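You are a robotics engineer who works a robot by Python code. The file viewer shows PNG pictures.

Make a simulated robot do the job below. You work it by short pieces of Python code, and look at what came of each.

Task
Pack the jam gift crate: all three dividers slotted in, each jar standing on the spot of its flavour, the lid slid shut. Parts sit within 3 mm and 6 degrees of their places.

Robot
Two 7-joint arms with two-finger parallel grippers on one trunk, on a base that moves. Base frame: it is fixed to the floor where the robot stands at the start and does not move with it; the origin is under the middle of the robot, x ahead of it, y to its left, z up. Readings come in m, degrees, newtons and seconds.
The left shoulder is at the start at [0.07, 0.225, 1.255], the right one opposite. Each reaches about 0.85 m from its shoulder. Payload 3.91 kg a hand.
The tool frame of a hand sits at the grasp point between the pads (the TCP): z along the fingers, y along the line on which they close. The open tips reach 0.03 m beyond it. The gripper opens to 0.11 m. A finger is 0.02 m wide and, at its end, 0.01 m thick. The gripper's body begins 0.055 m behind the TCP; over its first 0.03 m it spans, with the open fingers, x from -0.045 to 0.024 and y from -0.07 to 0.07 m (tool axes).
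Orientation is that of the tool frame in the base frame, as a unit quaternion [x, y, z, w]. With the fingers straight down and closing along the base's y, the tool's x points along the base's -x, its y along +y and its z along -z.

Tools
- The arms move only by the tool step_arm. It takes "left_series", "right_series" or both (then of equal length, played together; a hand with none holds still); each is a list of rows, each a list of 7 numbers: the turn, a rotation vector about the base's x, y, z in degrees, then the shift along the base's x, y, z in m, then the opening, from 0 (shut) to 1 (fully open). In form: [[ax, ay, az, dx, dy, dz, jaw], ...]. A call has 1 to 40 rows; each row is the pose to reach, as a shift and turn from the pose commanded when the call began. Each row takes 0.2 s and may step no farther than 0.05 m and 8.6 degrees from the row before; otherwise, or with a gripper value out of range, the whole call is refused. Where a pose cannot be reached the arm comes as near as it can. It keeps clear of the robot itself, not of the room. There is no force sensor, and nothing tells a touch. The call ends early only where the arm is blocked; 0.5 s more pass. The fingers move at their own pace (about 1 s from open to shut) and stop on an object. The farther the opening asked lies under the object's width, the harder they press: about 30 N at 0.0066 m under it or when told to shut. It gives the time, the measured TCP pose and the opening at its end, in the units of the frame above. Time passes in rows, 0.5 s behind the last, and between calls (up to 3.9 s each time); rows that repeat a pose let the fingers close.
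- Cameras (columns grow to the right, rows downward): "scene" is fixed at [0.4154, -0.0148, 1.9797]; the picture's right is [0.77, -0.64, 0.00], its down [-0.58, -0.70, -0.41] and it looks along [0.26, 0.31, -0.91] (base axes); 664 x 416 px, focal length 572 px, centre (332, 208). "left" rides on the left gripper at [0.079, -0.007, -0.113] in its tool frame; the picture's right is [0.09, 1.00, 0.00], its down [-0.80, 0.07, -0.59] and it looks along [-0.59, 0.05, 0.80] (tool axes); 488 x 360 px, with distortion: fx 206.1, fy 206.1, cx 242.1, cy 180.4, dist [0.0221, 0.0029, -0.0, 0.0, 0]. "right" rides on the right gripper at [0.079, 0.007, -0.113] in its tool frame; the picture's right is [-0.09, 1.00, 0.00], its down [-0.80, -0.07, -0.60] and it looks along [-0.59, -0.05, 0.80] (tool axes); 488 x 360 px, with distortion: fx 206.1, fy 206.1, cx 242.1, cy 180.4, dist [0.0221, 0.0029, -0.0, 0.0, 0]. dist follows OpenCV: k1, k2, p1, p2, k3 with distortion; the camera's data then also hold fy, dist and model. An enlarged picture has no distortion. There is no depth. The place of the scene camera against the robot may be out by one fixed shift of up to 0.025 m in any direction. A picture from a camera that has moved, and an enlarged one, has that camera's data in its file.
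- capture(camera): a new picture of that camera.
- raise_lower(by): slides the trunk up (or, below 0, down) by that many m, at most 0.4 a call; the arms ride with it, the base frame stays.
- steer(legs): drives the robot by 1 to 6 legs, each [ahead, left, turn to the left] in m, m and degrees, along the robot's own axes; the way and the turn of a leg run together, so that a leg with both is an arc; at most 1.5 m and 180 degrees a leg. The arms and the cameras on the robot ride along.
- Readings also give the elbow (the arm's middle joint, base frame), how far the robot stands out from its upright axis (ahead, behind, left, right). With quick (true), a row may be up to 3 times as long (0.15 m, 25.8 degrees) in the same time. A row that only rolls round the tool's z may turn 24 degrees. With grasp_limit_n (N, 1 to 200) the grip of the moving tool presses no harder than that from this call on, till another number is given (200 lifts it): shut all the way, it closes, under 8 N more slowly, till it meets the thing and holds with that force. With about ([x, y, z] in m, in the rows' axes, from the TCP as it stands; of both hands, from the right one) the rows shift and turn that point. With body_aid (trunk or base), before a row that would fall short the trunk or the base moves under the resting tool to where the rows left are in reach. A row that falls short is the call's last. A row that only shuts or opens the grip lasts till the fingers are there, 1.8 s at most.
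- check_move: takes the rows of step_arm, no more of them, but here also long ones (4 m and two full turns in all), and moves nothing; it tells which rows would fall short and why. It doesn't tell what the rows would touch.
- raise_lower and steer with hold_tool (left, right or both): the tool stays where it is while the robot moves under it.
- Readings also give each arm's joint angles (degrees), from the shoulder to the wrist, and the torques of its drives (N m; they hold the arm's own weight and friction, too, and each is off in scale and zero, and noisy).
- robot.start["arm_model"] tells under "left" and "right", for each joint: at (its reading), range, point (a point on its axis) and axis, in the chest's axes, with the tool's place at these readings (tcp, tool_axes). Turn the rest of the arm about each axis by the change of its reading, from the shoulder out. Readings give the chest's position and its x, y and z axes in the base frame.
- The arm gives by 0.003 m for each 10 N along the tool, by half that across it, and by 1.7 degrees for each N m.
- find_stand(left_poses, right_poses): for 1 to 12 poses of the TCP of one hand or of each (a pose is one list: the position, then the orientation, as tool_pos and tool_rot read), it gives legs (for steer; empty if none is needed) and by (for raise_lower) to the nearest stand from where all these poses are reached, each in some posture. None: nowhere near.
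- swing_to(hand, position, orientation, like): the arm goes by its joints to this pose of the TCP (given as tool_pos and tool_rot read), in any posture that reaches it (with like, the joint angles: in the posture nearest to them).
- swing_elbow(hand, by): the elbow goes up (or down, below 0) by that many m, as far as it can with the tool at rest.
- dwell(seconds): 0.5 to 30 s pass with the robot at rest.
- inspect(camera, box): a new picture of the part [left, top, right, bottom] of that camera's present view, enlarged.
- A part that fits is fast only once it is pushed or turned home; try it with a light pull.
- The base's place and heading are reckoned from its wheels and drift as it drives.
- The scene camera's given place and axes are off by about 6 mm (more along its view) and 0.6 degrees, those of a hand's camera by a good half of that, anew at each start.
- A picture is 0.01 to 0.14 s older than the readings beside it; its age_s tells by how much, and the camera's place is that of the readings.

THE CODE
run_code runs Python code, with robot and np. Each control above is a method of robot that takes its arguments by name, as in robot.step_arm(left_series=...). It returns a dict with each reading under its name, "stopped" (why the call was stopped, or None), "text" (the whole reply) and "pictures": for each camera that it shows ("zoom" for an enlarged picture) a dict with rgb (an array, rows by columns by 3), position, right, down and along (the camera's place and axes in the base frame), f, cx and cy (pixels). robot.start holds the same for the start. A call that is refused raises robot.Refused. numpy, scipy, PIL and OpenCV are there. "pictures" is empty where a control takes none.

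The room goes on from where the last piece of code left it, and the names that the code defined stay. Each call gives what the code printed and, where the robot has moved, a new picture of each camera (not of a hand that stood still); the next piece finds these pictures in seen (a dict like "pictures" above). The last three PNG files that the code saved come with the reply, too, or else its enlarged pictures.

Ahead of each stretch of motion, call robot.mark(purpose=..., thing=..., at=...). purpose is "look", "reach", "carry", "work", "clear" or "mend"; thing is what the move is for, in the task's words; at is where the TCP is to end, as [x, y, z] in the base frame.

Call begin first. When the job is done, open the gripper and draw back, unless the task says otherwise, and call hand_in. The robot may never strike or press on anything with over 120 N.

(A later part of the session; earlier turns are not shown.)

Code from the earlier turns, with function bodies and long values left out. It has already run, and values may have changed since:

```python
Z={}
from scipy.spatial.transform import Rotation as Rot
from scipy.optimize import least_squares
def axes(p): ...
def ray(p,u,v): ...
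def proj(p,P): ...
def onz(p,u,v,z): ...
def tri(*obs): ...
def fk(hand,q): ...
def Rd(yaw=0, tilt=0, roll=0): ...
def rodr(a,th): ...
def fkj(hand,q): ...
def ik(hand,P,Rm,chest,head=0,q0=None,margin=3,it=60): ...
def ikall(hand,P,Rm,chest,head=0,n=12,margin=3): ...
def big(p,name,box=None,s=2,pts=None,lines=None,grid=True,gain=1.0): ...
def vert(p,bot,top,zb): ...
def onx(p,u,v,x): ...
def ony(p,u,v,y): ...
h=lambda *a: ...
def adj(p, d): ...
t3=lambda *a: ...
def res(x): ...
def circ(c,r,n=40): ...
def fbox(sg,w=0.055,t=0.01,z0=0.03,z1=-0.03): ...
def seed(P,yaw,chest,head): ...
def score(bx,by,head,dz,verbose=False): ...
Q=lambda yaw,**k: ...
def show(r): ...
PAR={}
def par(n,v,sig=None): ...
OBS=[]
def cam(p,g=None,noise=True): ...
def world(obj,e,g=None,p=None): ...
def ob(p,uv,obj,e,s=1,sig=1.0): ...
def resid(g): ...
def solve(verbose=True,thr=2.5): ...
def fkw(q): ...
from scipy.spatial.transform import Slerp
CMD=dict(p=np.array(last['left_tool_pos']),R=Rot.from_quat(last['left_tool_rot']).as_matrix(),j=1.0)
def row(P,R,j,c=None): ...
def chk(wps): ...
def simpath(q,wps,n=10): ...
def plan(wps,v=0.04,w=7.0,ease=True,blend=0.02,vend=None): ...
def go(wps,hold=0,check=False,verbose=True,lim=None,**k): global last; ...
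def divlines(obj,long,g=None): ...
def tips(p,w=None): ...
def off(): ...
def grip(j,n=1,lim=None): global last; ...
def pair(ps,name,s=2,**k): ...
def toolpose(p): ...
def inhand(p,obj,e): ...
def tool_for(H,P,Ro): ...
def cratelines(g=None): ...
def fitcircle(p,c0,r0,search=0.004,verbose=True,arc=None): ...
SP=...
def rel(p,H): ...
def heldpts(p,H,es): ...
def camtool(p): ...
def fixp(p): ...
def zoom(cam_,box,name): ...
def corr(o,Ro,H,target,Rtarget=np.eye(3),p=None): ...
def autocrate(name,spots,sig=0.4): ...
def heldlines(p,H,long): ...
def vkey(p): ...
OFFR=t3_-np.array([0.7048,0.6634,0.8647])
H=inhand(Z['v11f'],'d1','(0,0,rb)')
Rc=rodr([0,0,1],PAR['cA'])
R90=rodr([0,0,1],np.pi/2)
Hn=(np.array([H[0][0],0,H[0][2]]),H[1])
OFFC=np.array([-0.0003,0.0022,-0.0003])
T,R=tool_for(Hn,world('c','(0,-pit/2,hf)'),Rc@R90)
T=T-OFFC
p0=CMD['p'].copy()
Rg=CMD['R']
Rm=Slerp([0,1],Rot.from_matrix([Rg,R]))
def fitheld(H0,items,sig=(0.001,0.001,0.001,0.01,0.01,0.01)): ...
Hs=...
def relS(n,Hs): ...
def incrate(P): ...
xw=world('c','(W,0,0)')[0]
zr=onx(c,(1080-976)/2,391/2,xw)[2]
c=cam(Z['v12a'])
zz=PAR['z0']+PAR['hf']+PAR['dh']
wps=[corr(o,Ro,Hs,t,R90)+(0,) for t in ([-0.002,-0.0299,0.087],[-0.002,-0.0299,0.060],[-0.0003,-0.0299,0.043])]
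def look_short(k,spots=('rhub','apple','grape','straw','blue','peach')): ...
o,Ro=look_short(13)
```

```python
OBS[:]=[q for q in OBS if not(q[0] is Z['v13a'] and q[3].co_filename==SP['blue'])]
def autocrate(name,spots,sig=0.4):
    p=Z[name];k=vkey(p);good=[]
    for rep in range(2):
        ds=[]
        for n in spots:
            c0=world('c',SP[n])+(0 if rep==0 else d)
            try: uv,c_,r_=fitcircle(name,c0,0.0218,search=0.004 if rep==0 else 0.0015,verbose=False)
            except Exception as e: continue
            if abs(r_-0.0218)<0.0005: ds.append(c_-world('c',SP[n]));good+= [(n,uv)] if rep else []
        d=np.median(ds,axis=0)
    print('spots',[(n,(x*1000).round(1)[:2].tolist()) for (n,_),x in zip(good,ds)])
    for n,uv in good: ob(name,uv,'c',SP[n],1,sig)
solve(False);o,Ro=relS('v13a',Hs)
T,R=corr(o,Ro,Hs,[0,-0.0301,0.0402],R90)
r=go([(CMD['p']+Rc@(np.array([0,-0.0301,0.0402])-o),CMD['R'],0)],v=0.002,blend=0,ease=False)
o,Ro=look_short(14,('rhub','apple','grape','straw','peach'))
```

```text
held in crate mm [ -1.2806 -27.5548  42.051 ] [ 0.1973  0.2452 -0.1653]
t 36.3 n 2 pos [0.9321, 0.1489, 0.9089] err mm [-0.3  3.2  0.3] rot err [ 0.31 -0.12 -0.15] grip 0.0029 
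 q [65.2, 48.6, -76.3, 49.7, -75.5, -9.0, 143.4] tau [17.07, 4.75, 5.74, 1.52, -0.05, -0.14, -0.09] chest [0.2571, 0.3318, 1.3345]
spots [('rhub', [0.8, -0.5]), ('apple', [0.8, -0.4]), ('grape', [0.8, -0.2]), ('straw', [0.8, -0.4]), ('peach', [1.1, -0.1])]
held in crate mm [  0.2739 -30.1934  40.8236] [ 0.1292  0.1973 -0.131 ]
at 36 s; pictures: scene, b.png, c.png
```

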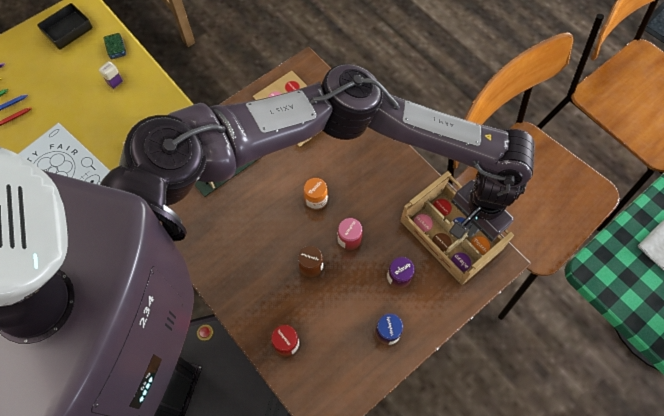

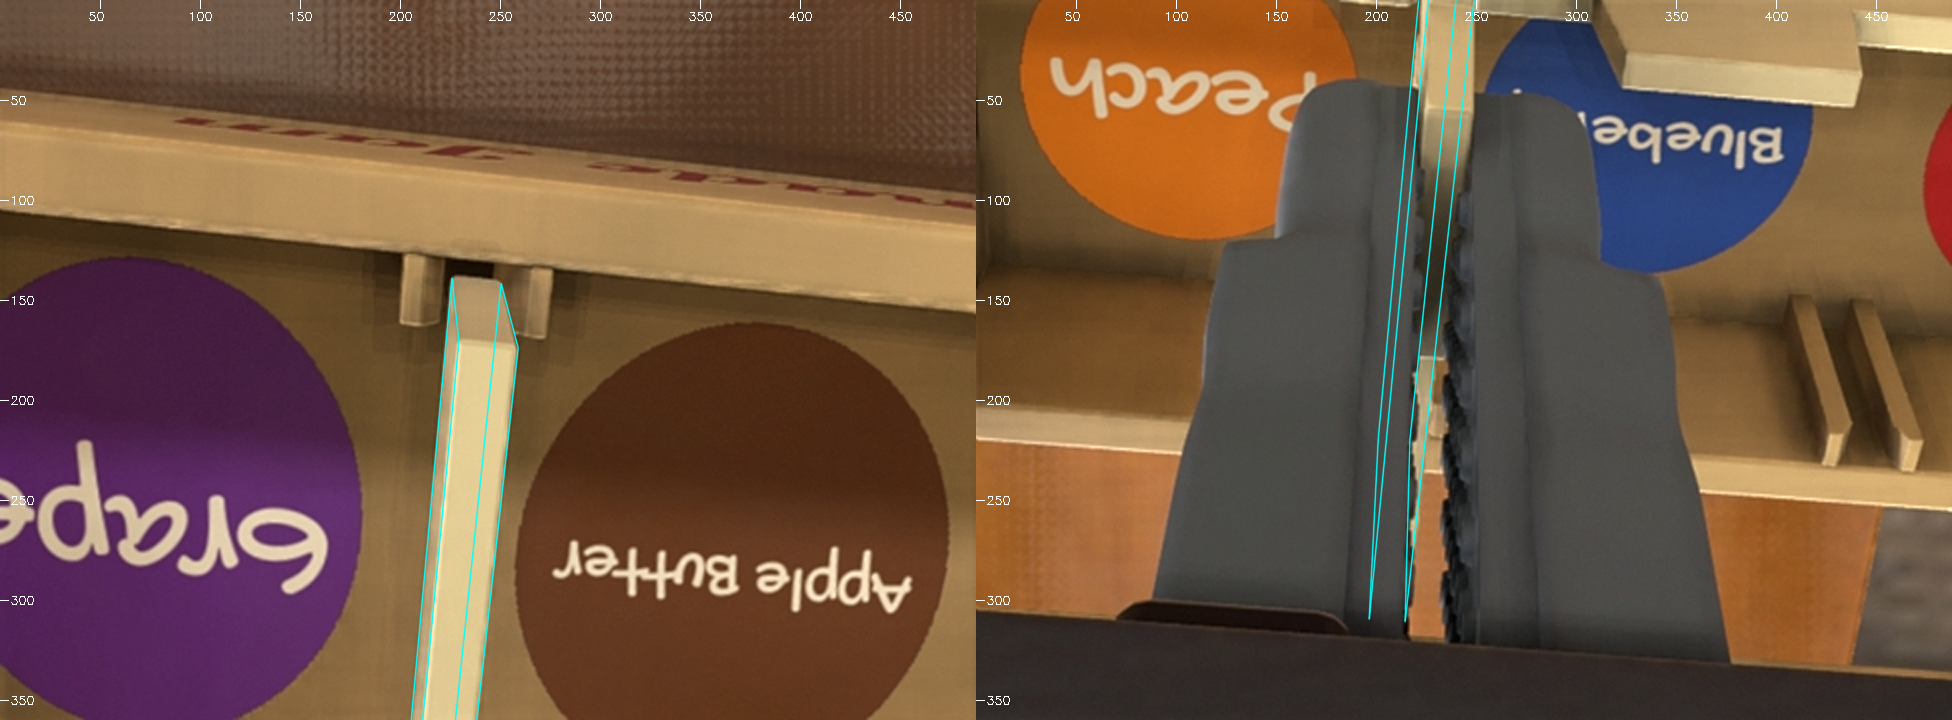

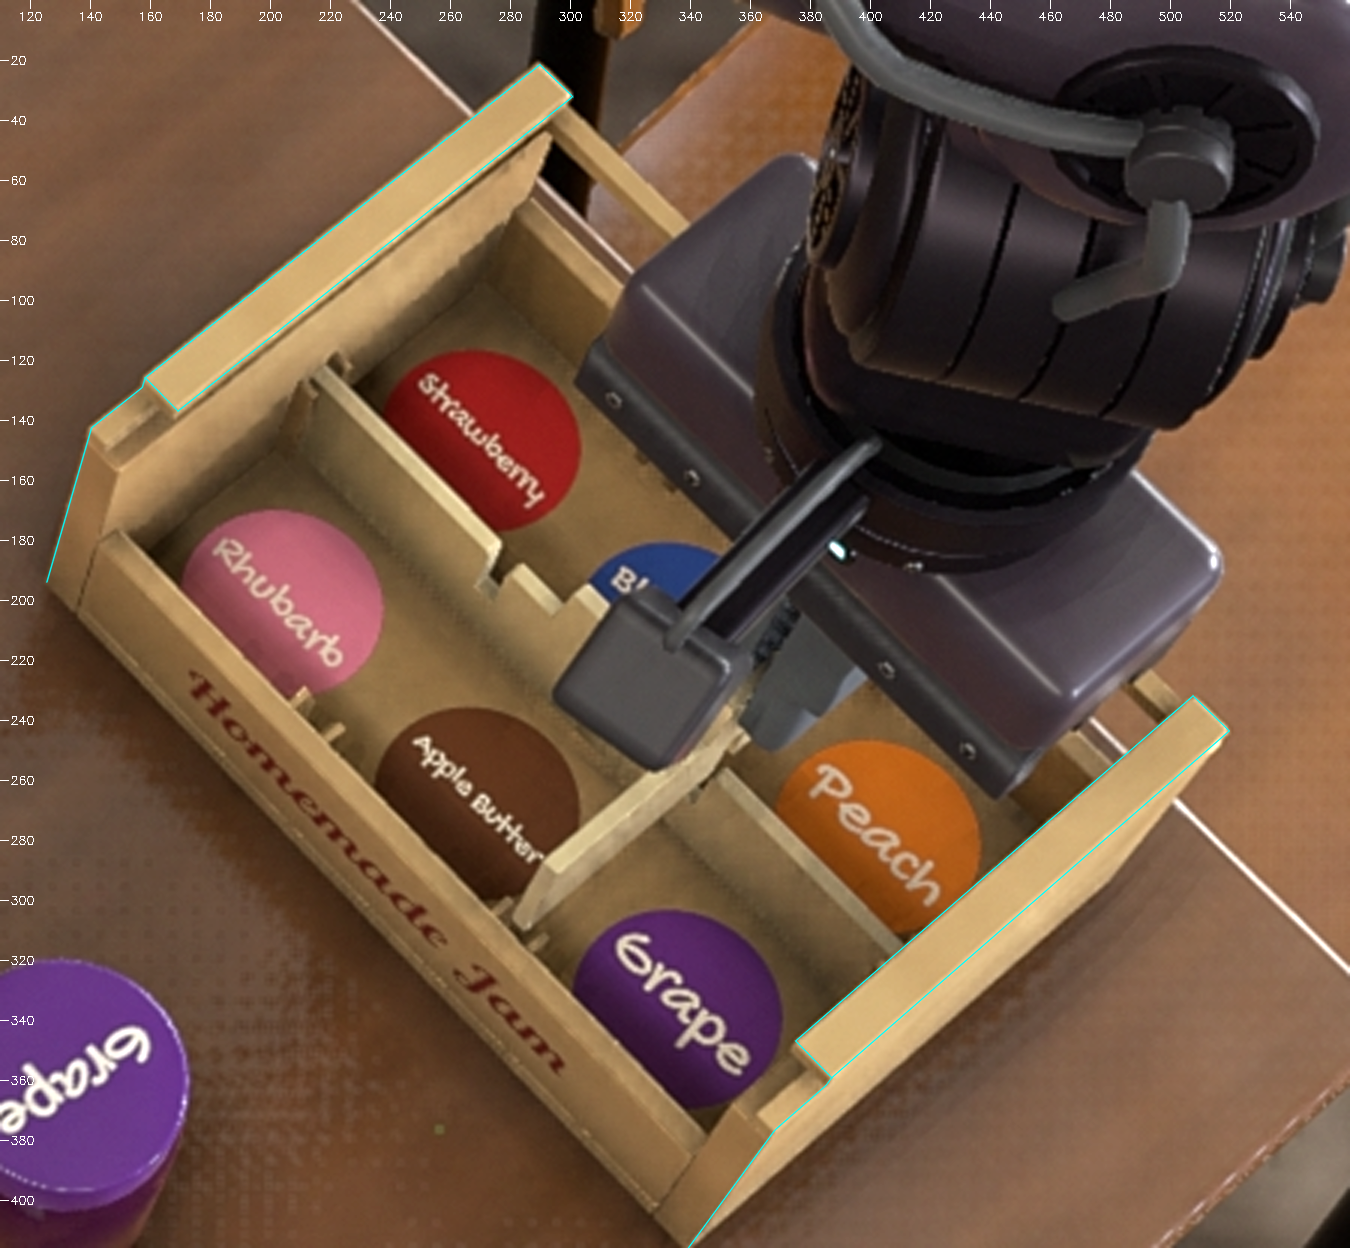

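```python
r=go([(CMD['p']+Rc@(np.array([0.0001,-0.0302,0.018])-o),CMD['R'],0)],v=0.006,blend=0)
o,Ro=look_short(15,('rhub','apple','grape','straw'))
```

```text
t 37.8 n 6 pos [0.932, 0.1481, 0.8865] err mm [-0.3  2.4  0.7] rot err [ 0.31 -0.12 -0.15] grip 0.0029 
 q [63.4, 46.6, -76.8, 46.1, -72.7, -8.5, 141.6] tau [16.7, 5.46, 5.13, 1.69, 0.01, -0.08, -0.11] chest [0.257, 0.3319, 1.3345]
spots [('rhub', [0.2, 1.7]), ('apple', [0.1, 1.5]), ('grape', [0.1, 1.7]), ('straw', [0.4, 1.5])]
held in crate mm [  0.4928 -29.6109  18.2879] [ 0.1765  0.1525 -0.1842]
at 38 s; pictures: scene, left, b.png, c.png
```

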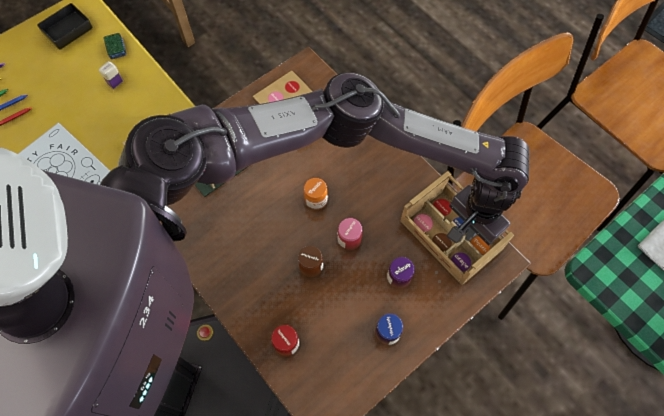

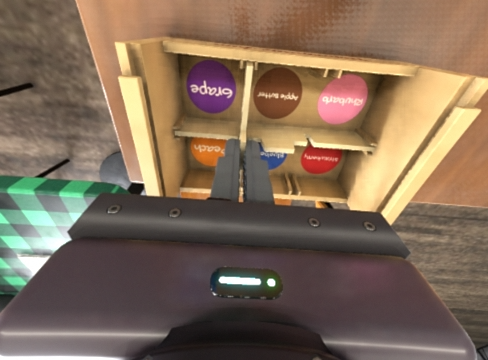

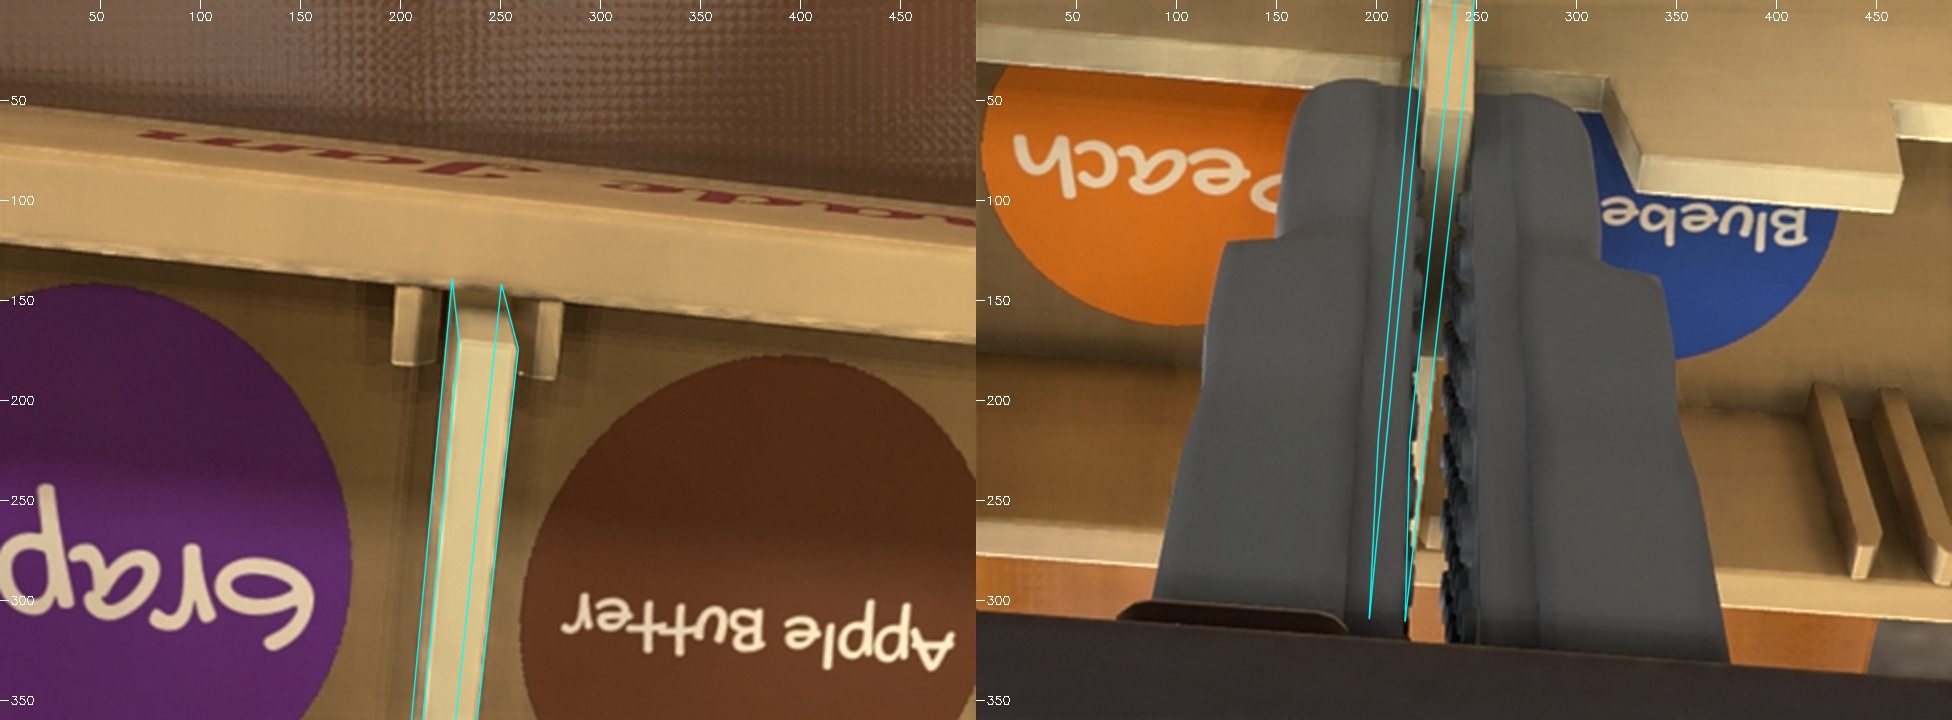

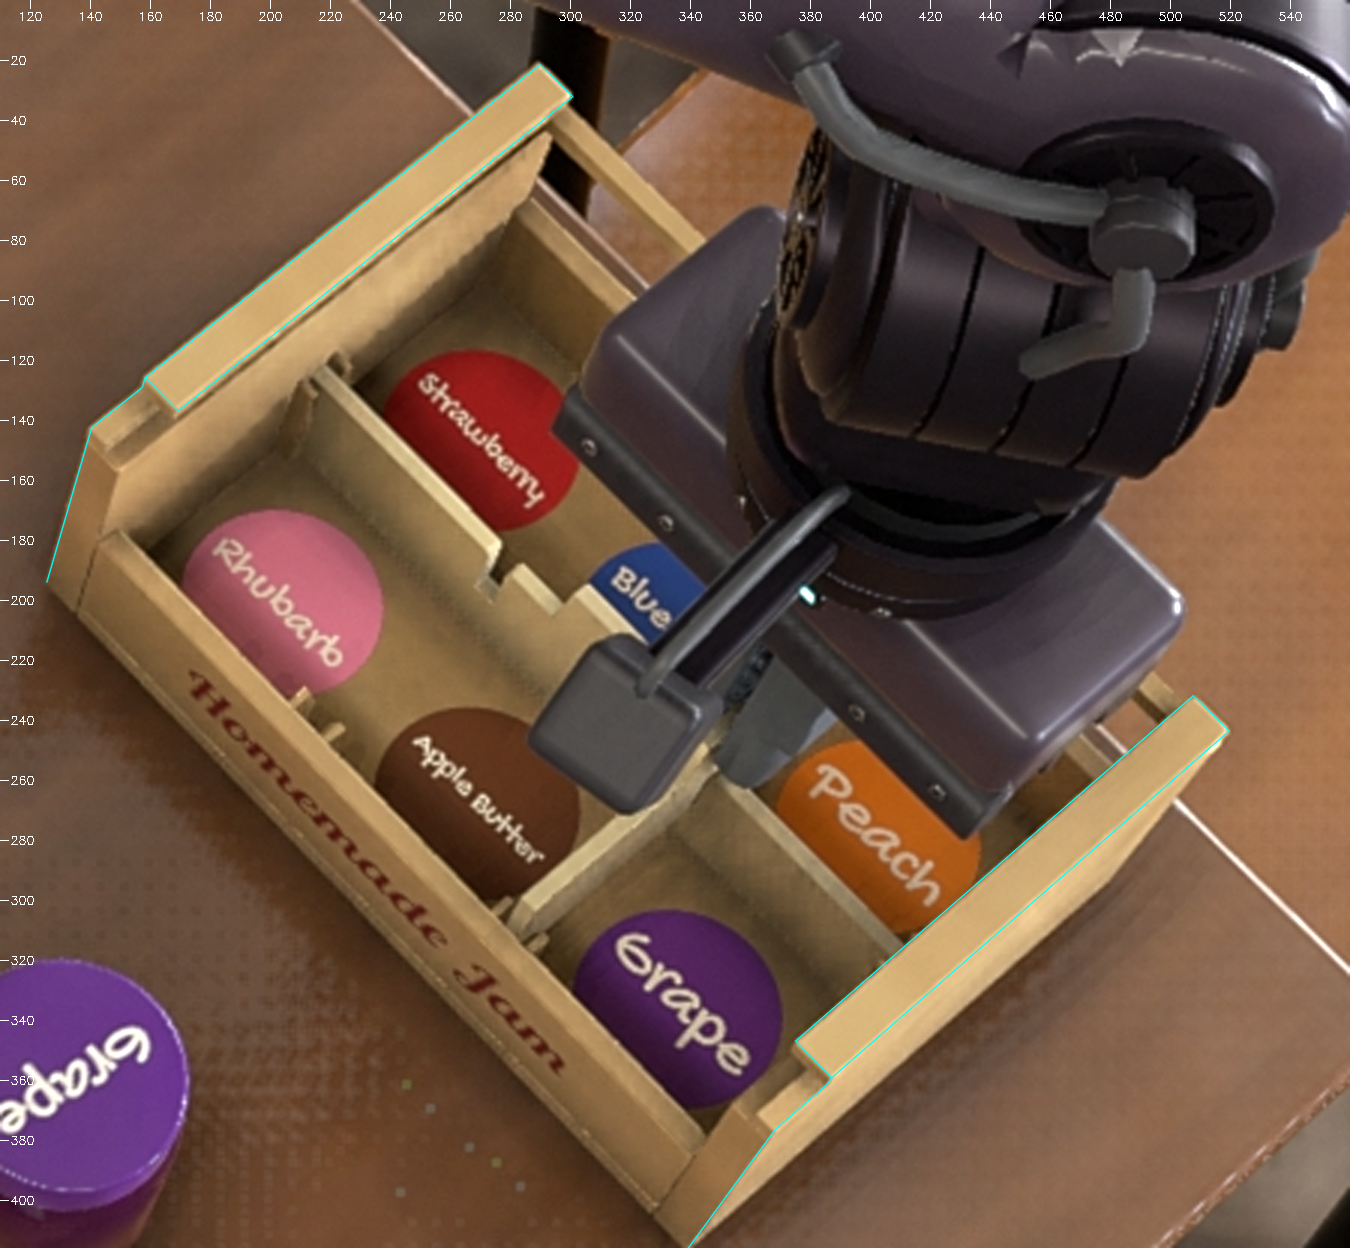

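```python
r=go([(CMD['p']+Rc@(np.array([0.0002,-0.0299,0.0033])-o),CMD['R'],0)],v=0.006,blend=0)
o,Ro=look_short(16,('rhub','apple','grape'))
```

```text
t 39.1 n 5 pos [0.9323, 0.1479, 0.8731] err mm [0.3 2.5 2.3] rot err [ 0.19 -0.12 -0.15] grip 0.0029 
 q [62.4, 44.8, -77.1, 42.9, -70.9, -8.0, 140.0] tau [15.12, 3.41, 3.99, 1.16, -0.19, 0.21, -0.14] chest [0.2562, 0.3328, 1.3339]
spots [('rhub', [-0.7, -1.7]), ('apple', [-0.8, -1.3]), ('grape', [-0.8, -0.5])]
held in crate mm [  0.1102 -30.5302   3.8525] [ 0.2813  0.2219 -0.1771]
at 39 s; pictures: scene, left, b.png, c.png
```

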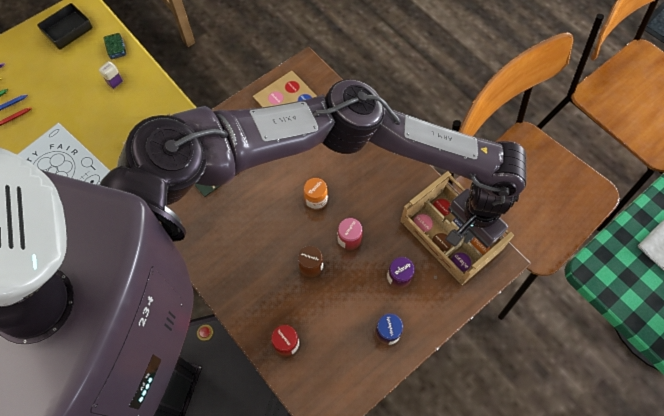

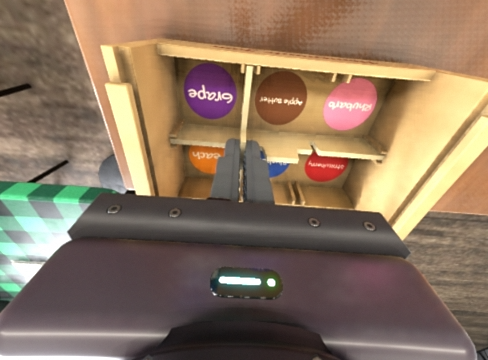

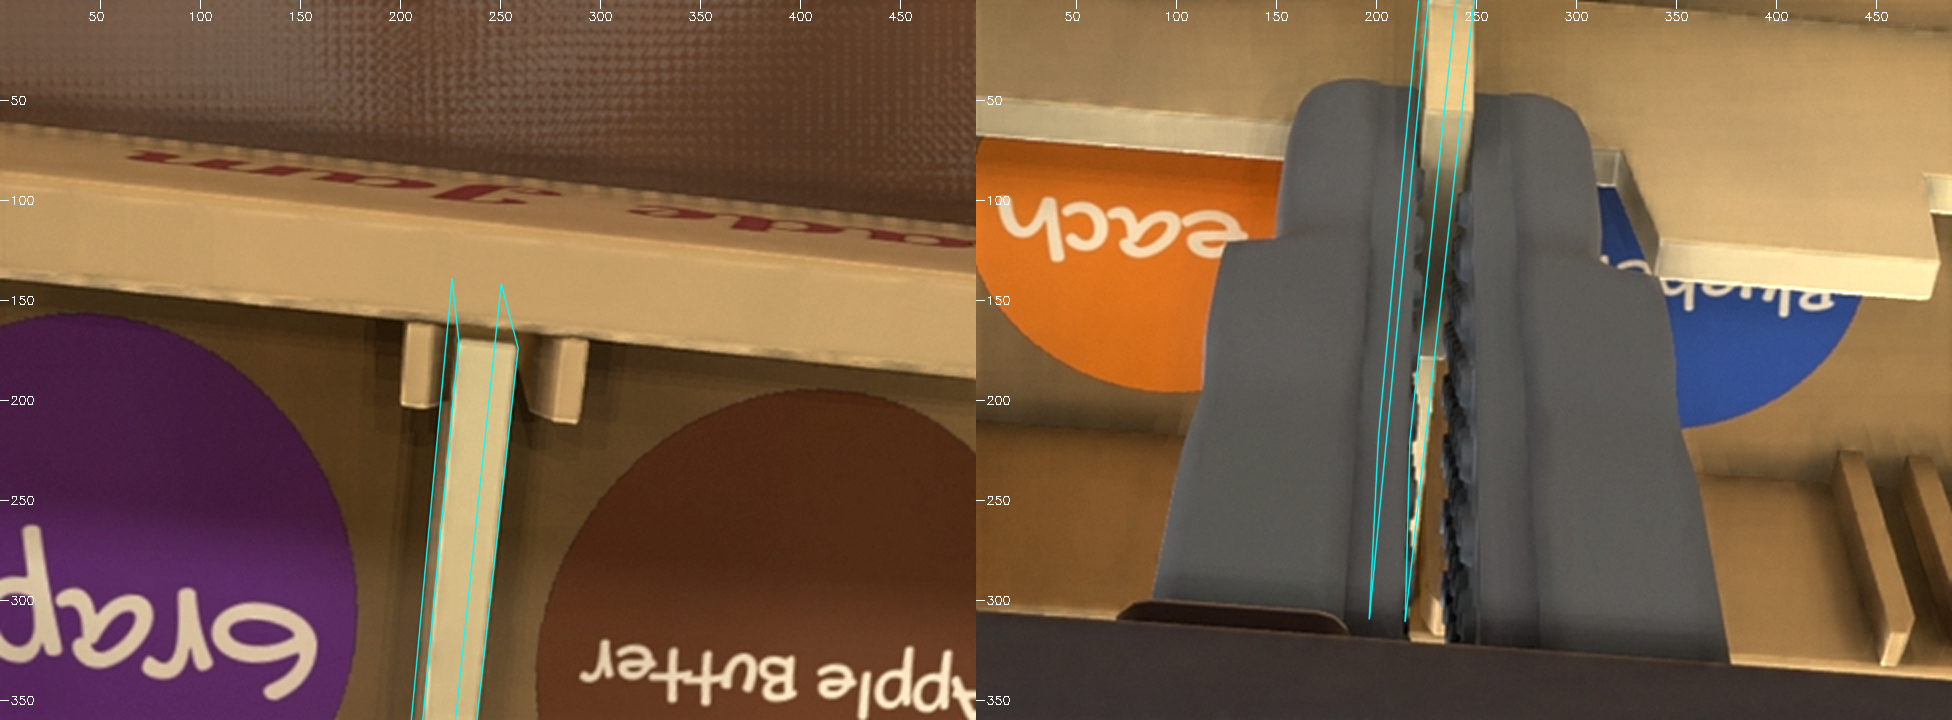

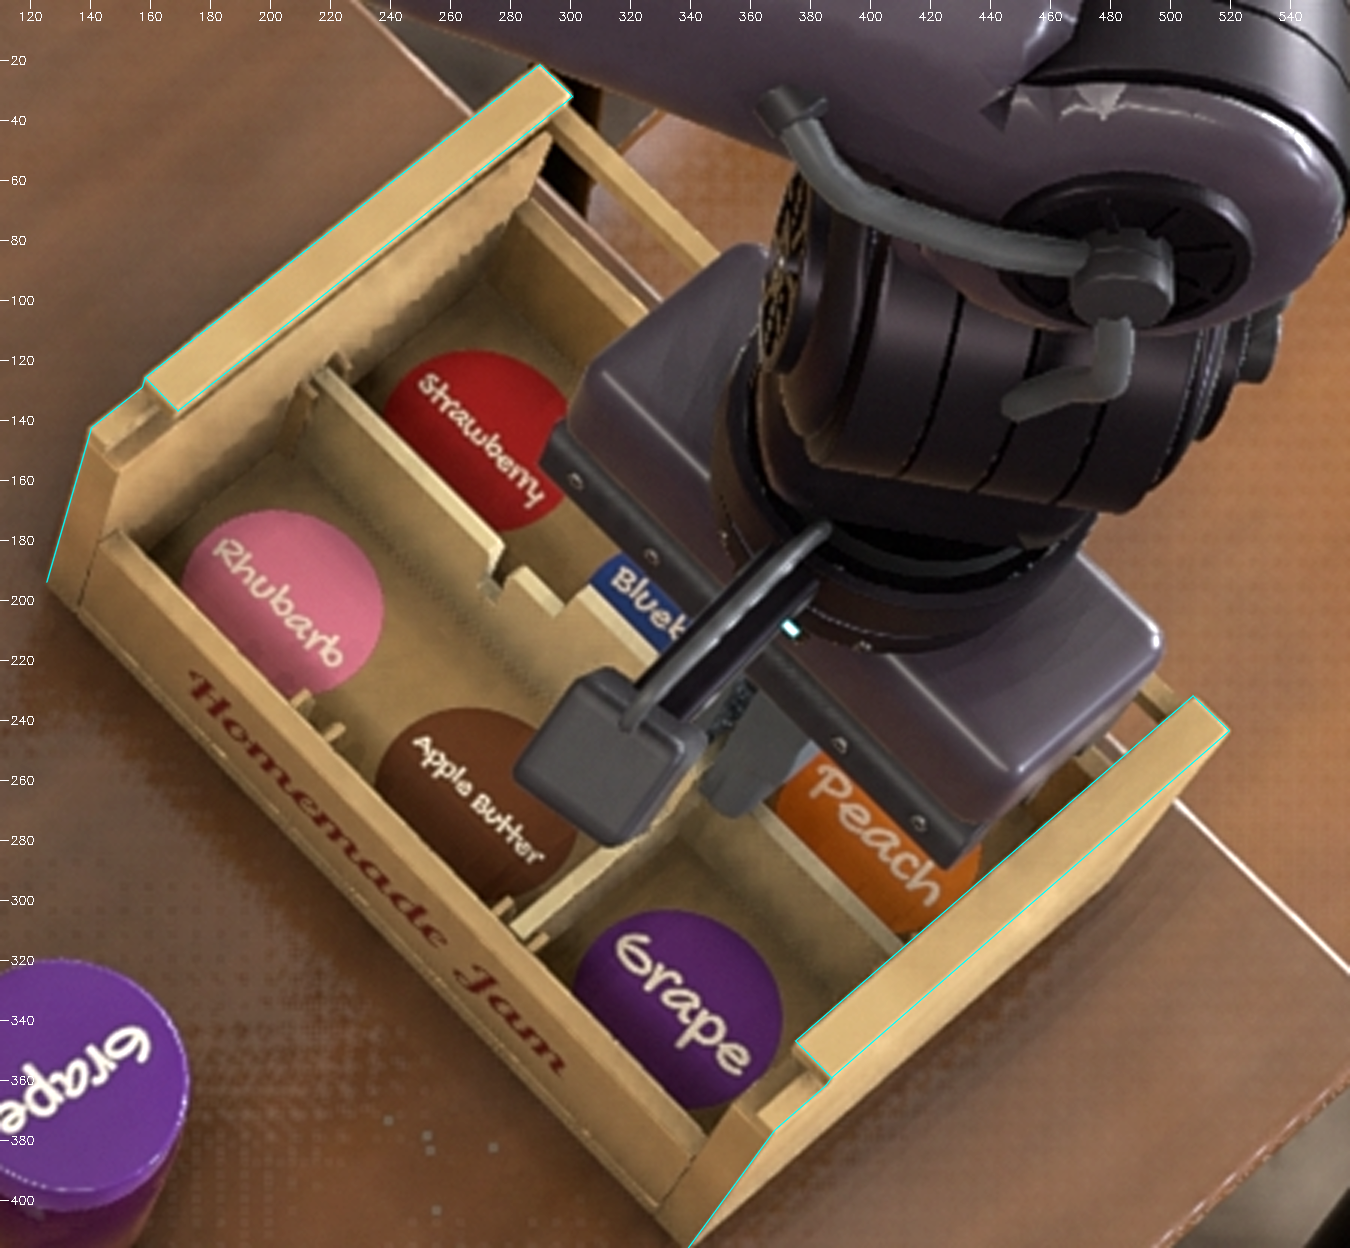

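```python
p0=CMD['p'].copy();R=CMD['R']
robot.mark(purpose='clear',thing='first short divider',at=(p0+[0,0,0.075]).tolist())
r=grip(0.08)
P=world('d2','(0,0,rb+th)');T=P+[0,0,0.0160]-OFFR+[0.0014,0.0019,0];Rg=Rd(-90+np.degrees(PAR['d2A']));print(T)
robot.mark(purpose='reach',thing='second short divider',at=T.tolist())
wps=[(p0+[0,0,0.025],R,0.08),(p0+[0,0,0.05],R,0.1),(p0+[-0.02,0.03,0.08],R,0.2),(T+[0.015,-0.03,0.06],Rg,0.25),(T+[0,0,0.04],Rg,0.25),(T,Rg,0.25)]
go(wps,check=True,blend=0.015)
r=go(wps,hold=1,blend=0.015)
zoom('left',[110,20,380,205],'v17a');zoom('left',[200,30,300,105],'v17n');zoom('left',[190,130,300,210],'v17f');zoom('scene',[400,165,520,285],'s17')
big(Z['s17'],'c',s=3,box=[110,0,560,416],gain=1.3);pair([Z['v17n'],Z['v17f']],'b',gain=1.2)
```

```text
t 40.2 grip 0.0096 [0.9324, 0.1475, 0.87] None [16.89, 5.24, 5.02, 1.17, -0.05, -0.05, -0.15]
[0.5862 0.6615 0.8711]
21 every row is in reach
t 45.4 n 22 pos [0.5866, 0.664, 0.8731] err mm [0.4 2.5 2. ] rot err [-0.08 -0.08  0.14] grip 0.0276 
 q [38.1, 113.5, -147.5, 115.3, 16.3, -6.0, 33.4] tau [-5.44, 10.93, -3.02, 0.59, 0.03, 0.02, -0.17] chest [0.2567, 0.3353, 1.3357]
at 45 s; pictures: scene, left, c.png, b.png
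```

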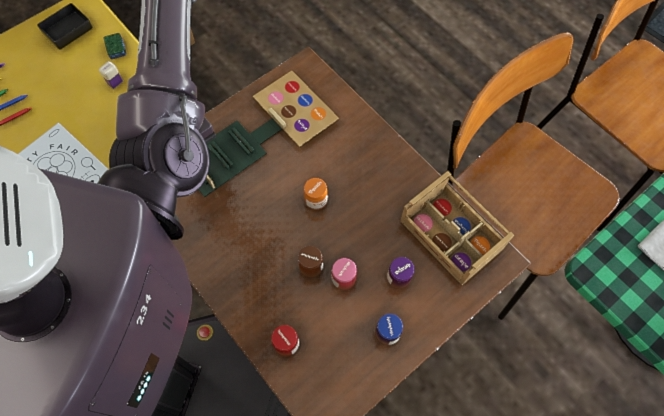

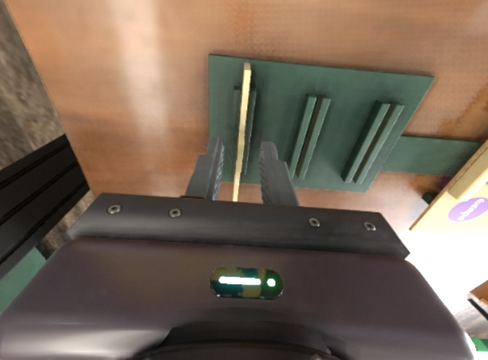

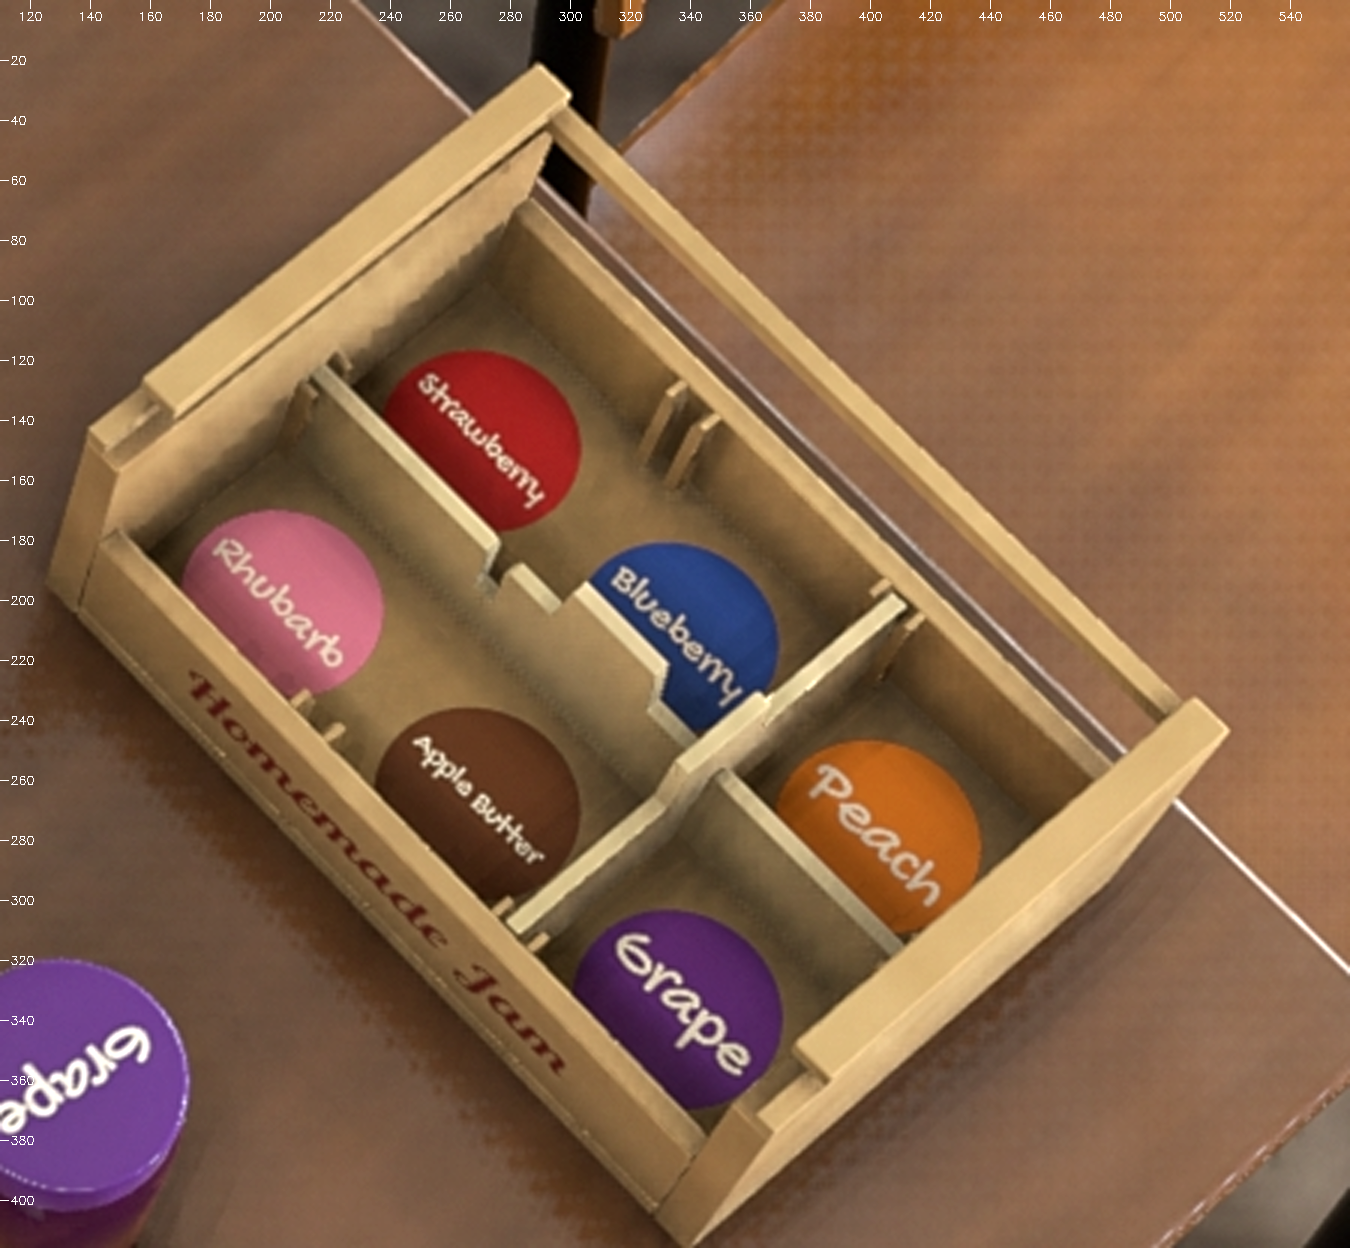

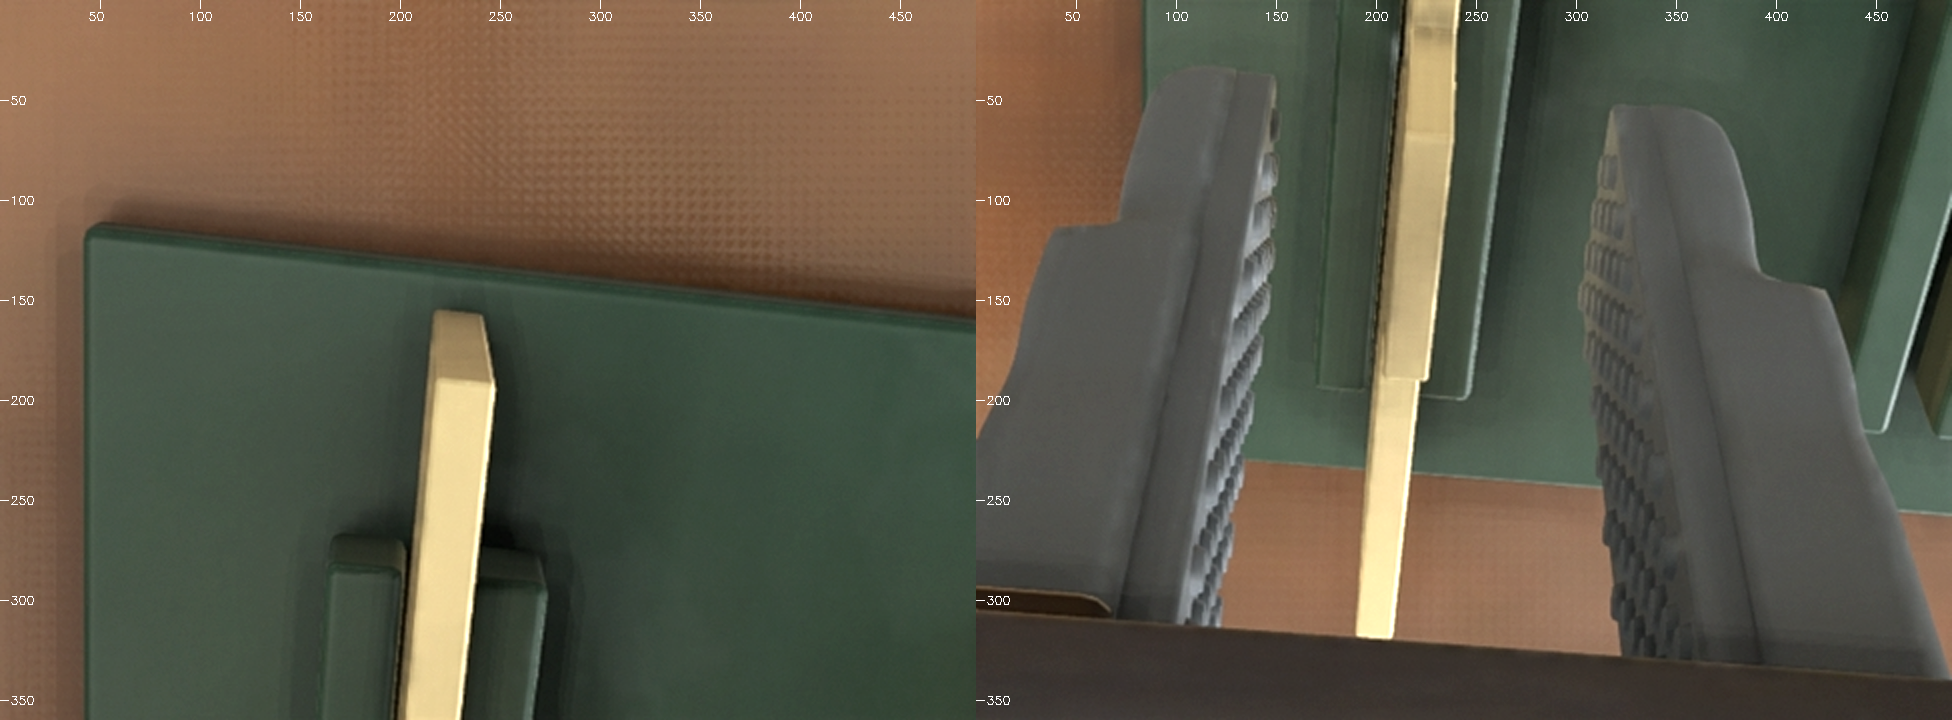

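```python
zoom('scene',[275,170,435,290],'s17j');zoom('scene',[260,300,420,370],'s17k');zoom('scene',[240,60,350,155],'s17l')
pair([Z['jars1'],Z['s17j']],'a',s=1);pair([Z['jars2'],Z['s17k']],'b',s=1);pair([Z['lid'],Z['s17l']],'c',s=1)
for uv,e in [((438,377),'(-dt,Ls,rb+dh)'),((497,382),'(dt,Ls,rb+dh)'),((433,309),'(-dt,Ls,rb)'),((484,314),'(dt,Ls,rb)')]: ob('v17n',uv,'d2',e,2,1.2)
for uv,e in [((1405,141),'(-dt,tb,rb+th)'),((1454,145),'(dt,tb,rb+th)'),((1385,377),'(-dt,-tb,rb+th)'),((1429,381),'(dt,-tb,rb+th)'),((1357,636),'(-dt,-Ls,rb+dh)'),((1393,639),'(dt,-Ls,rb+dh)')]: ob('v17f',(uv[0]-976,uv[1]),'d2',e,2,1.2)
solve(False)
H=inhand(Z['v17f'],'d2','(0,0,rb)');print(H)
```

```text
(array([-0.0004, -0.0013,  0.0674]), array([[ 0.0006,  1.    , -0.0034],
       [ 1.    , -0.0006, -0.0002],
       [-0.0002, -0.0034, -1.    ]]))
at 45 s; pictures: a.png, b.png, c.png
```

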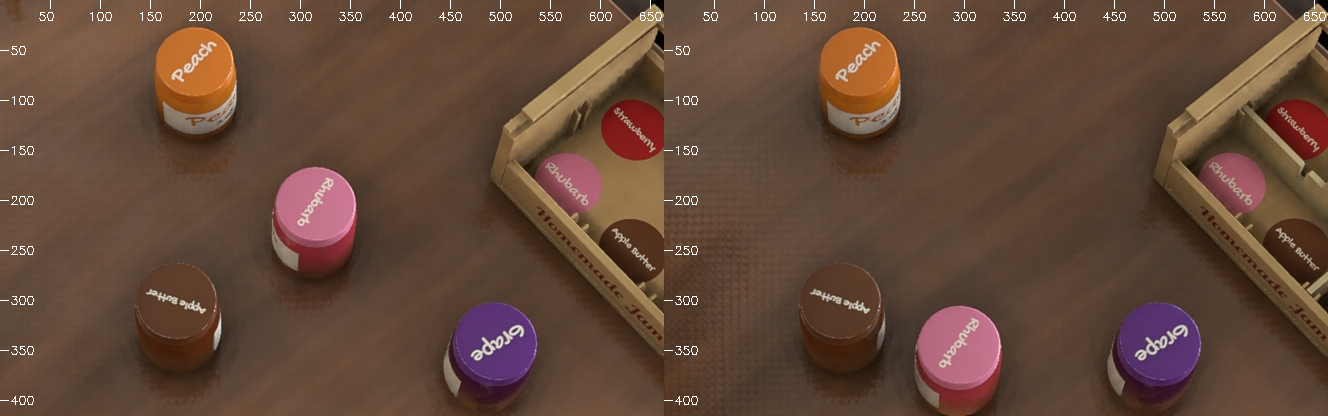

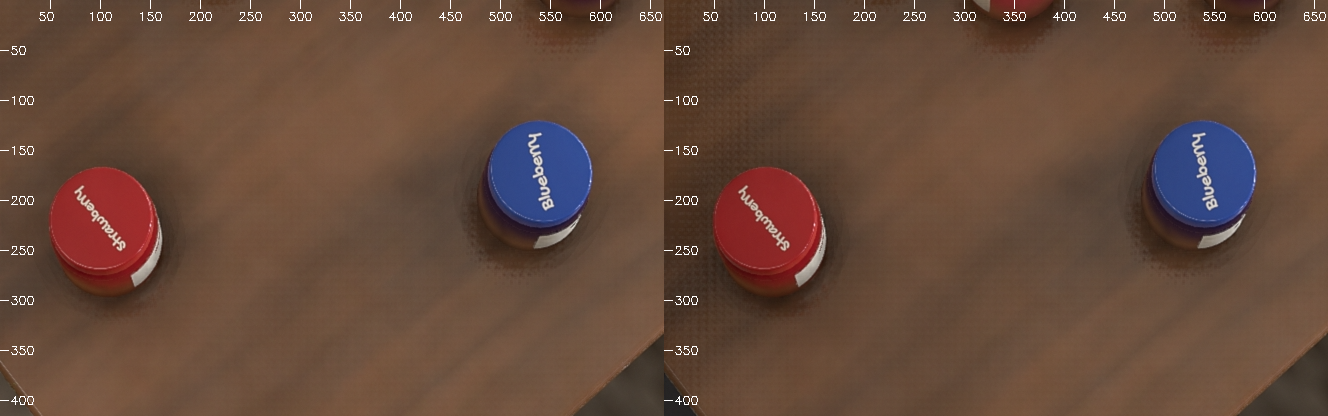

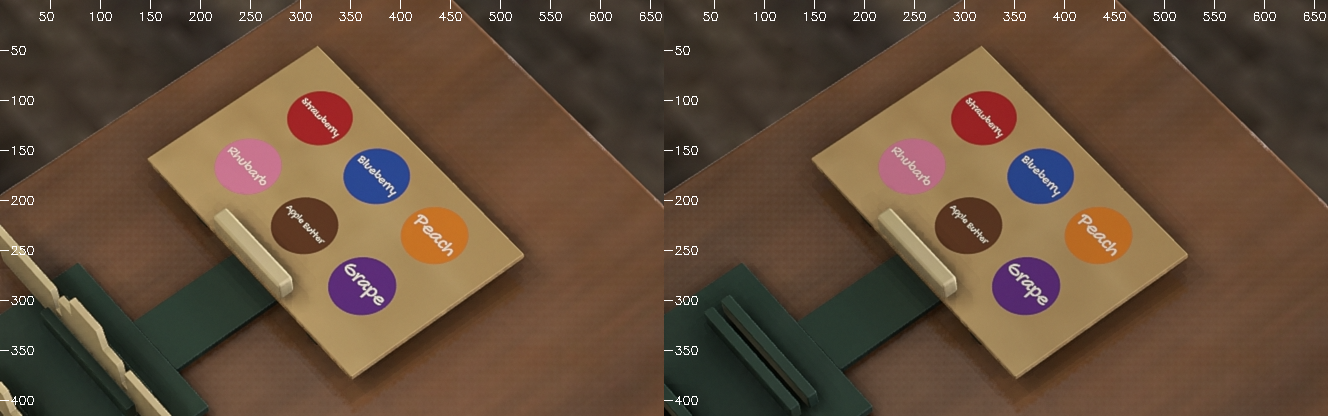

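```python
r=grip(0.0)
def cmdoff(n):
    t,R=toolpose(Z[n]);c=Z[n]['cmd'];return t-c['p'],R@c['R'].T
OFF0,DR0_=cmdoff('v15a');print(OFF0*1000,Rot.from_matrix(DR0_).as_rotvec(degrees=True))
Hn=(np.array([H[0][0],Hs[0][1],H[0][2]+0.0003]),Rot.from_rotvec([0.005,0,0.001]).as_matrix()@H[1])
def cmd_for(Hh,pc,Ro,off,dR):
    Rc=rodr([0,0,1],PAR['cA']);T,R=tool_for(Hh,world('c',tuple(pc)),Rc@Ro);return T-off,dR.T@R
T,R=cmd_for(Hn,(-0.004,0.030,0.044),R90,OFF0,DR0_)
p0=CMD['p'].copy();Rg=CMD['R'];Rm=Slerp([0,1],Rot.from_matrix([Rg,R]))
wps=[(p0+[0,0,0.03],Rg,0),(p0+[0.015,-0.02,0.098],Rm(0.05).as_matrix(),0),(T+[-0.02,0.02,0.06],R,0),(T+[-0.002,0,0.05],R,0),(T+[-0.002,0,0.02],R,0),(T,R,0)]
go(wps,check=True,blend=0.008)
robot.mark(purpose='carry',thing='second short divider',at=(T+[0.004,0,-0.039]).tolist())
r=go(wps,hold=1,blend=0.008,v=0.035)
k=18
zoom('left',[60,10,400,205],'v%da'%k);zoom('left',[200,30,300,105],'v%dn'%k);zoom('left',[190,130,300,210],'v%df'%k);zoom('scene',[400,165,520,285],'s%d'%k)
pair([Z['v18n'],Z['v18f']],'b',gain=1.2);big(cam(Z['s18']),'c',s=3,box=[110,0,560,416],gain=1.3,lines=cratelines()[:2])
```

```text
t 47.0 grip 0.0027 [0.5873, 0.6645, 0.8739] None [-4.22, 10.15, -1.91, -0.49, 0.48, -0.27, -0.04]
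[-0.019   3.0409  1.3631] [ 0.223  -0.1349 -0.0826]
20 every row is in reach
t 52.5 n 23 pos [0.9253, 0.2063, 0.9104] err mm [ 0.5  1.1 -0.6] rot err [ 0.06  0.06 -0.19] grip 0.0027 
 q [55.6, 60.2, -66.7, 64.2, -76.0, -11.7, 144.6] tau [14.26, 7.83, 6.55, 1.51, -0.12, -0.03, -0.12] chest [0.2578, 0.3343, 1.3346]
at 53 s; pictures: scene, left, b.png, c.png
```

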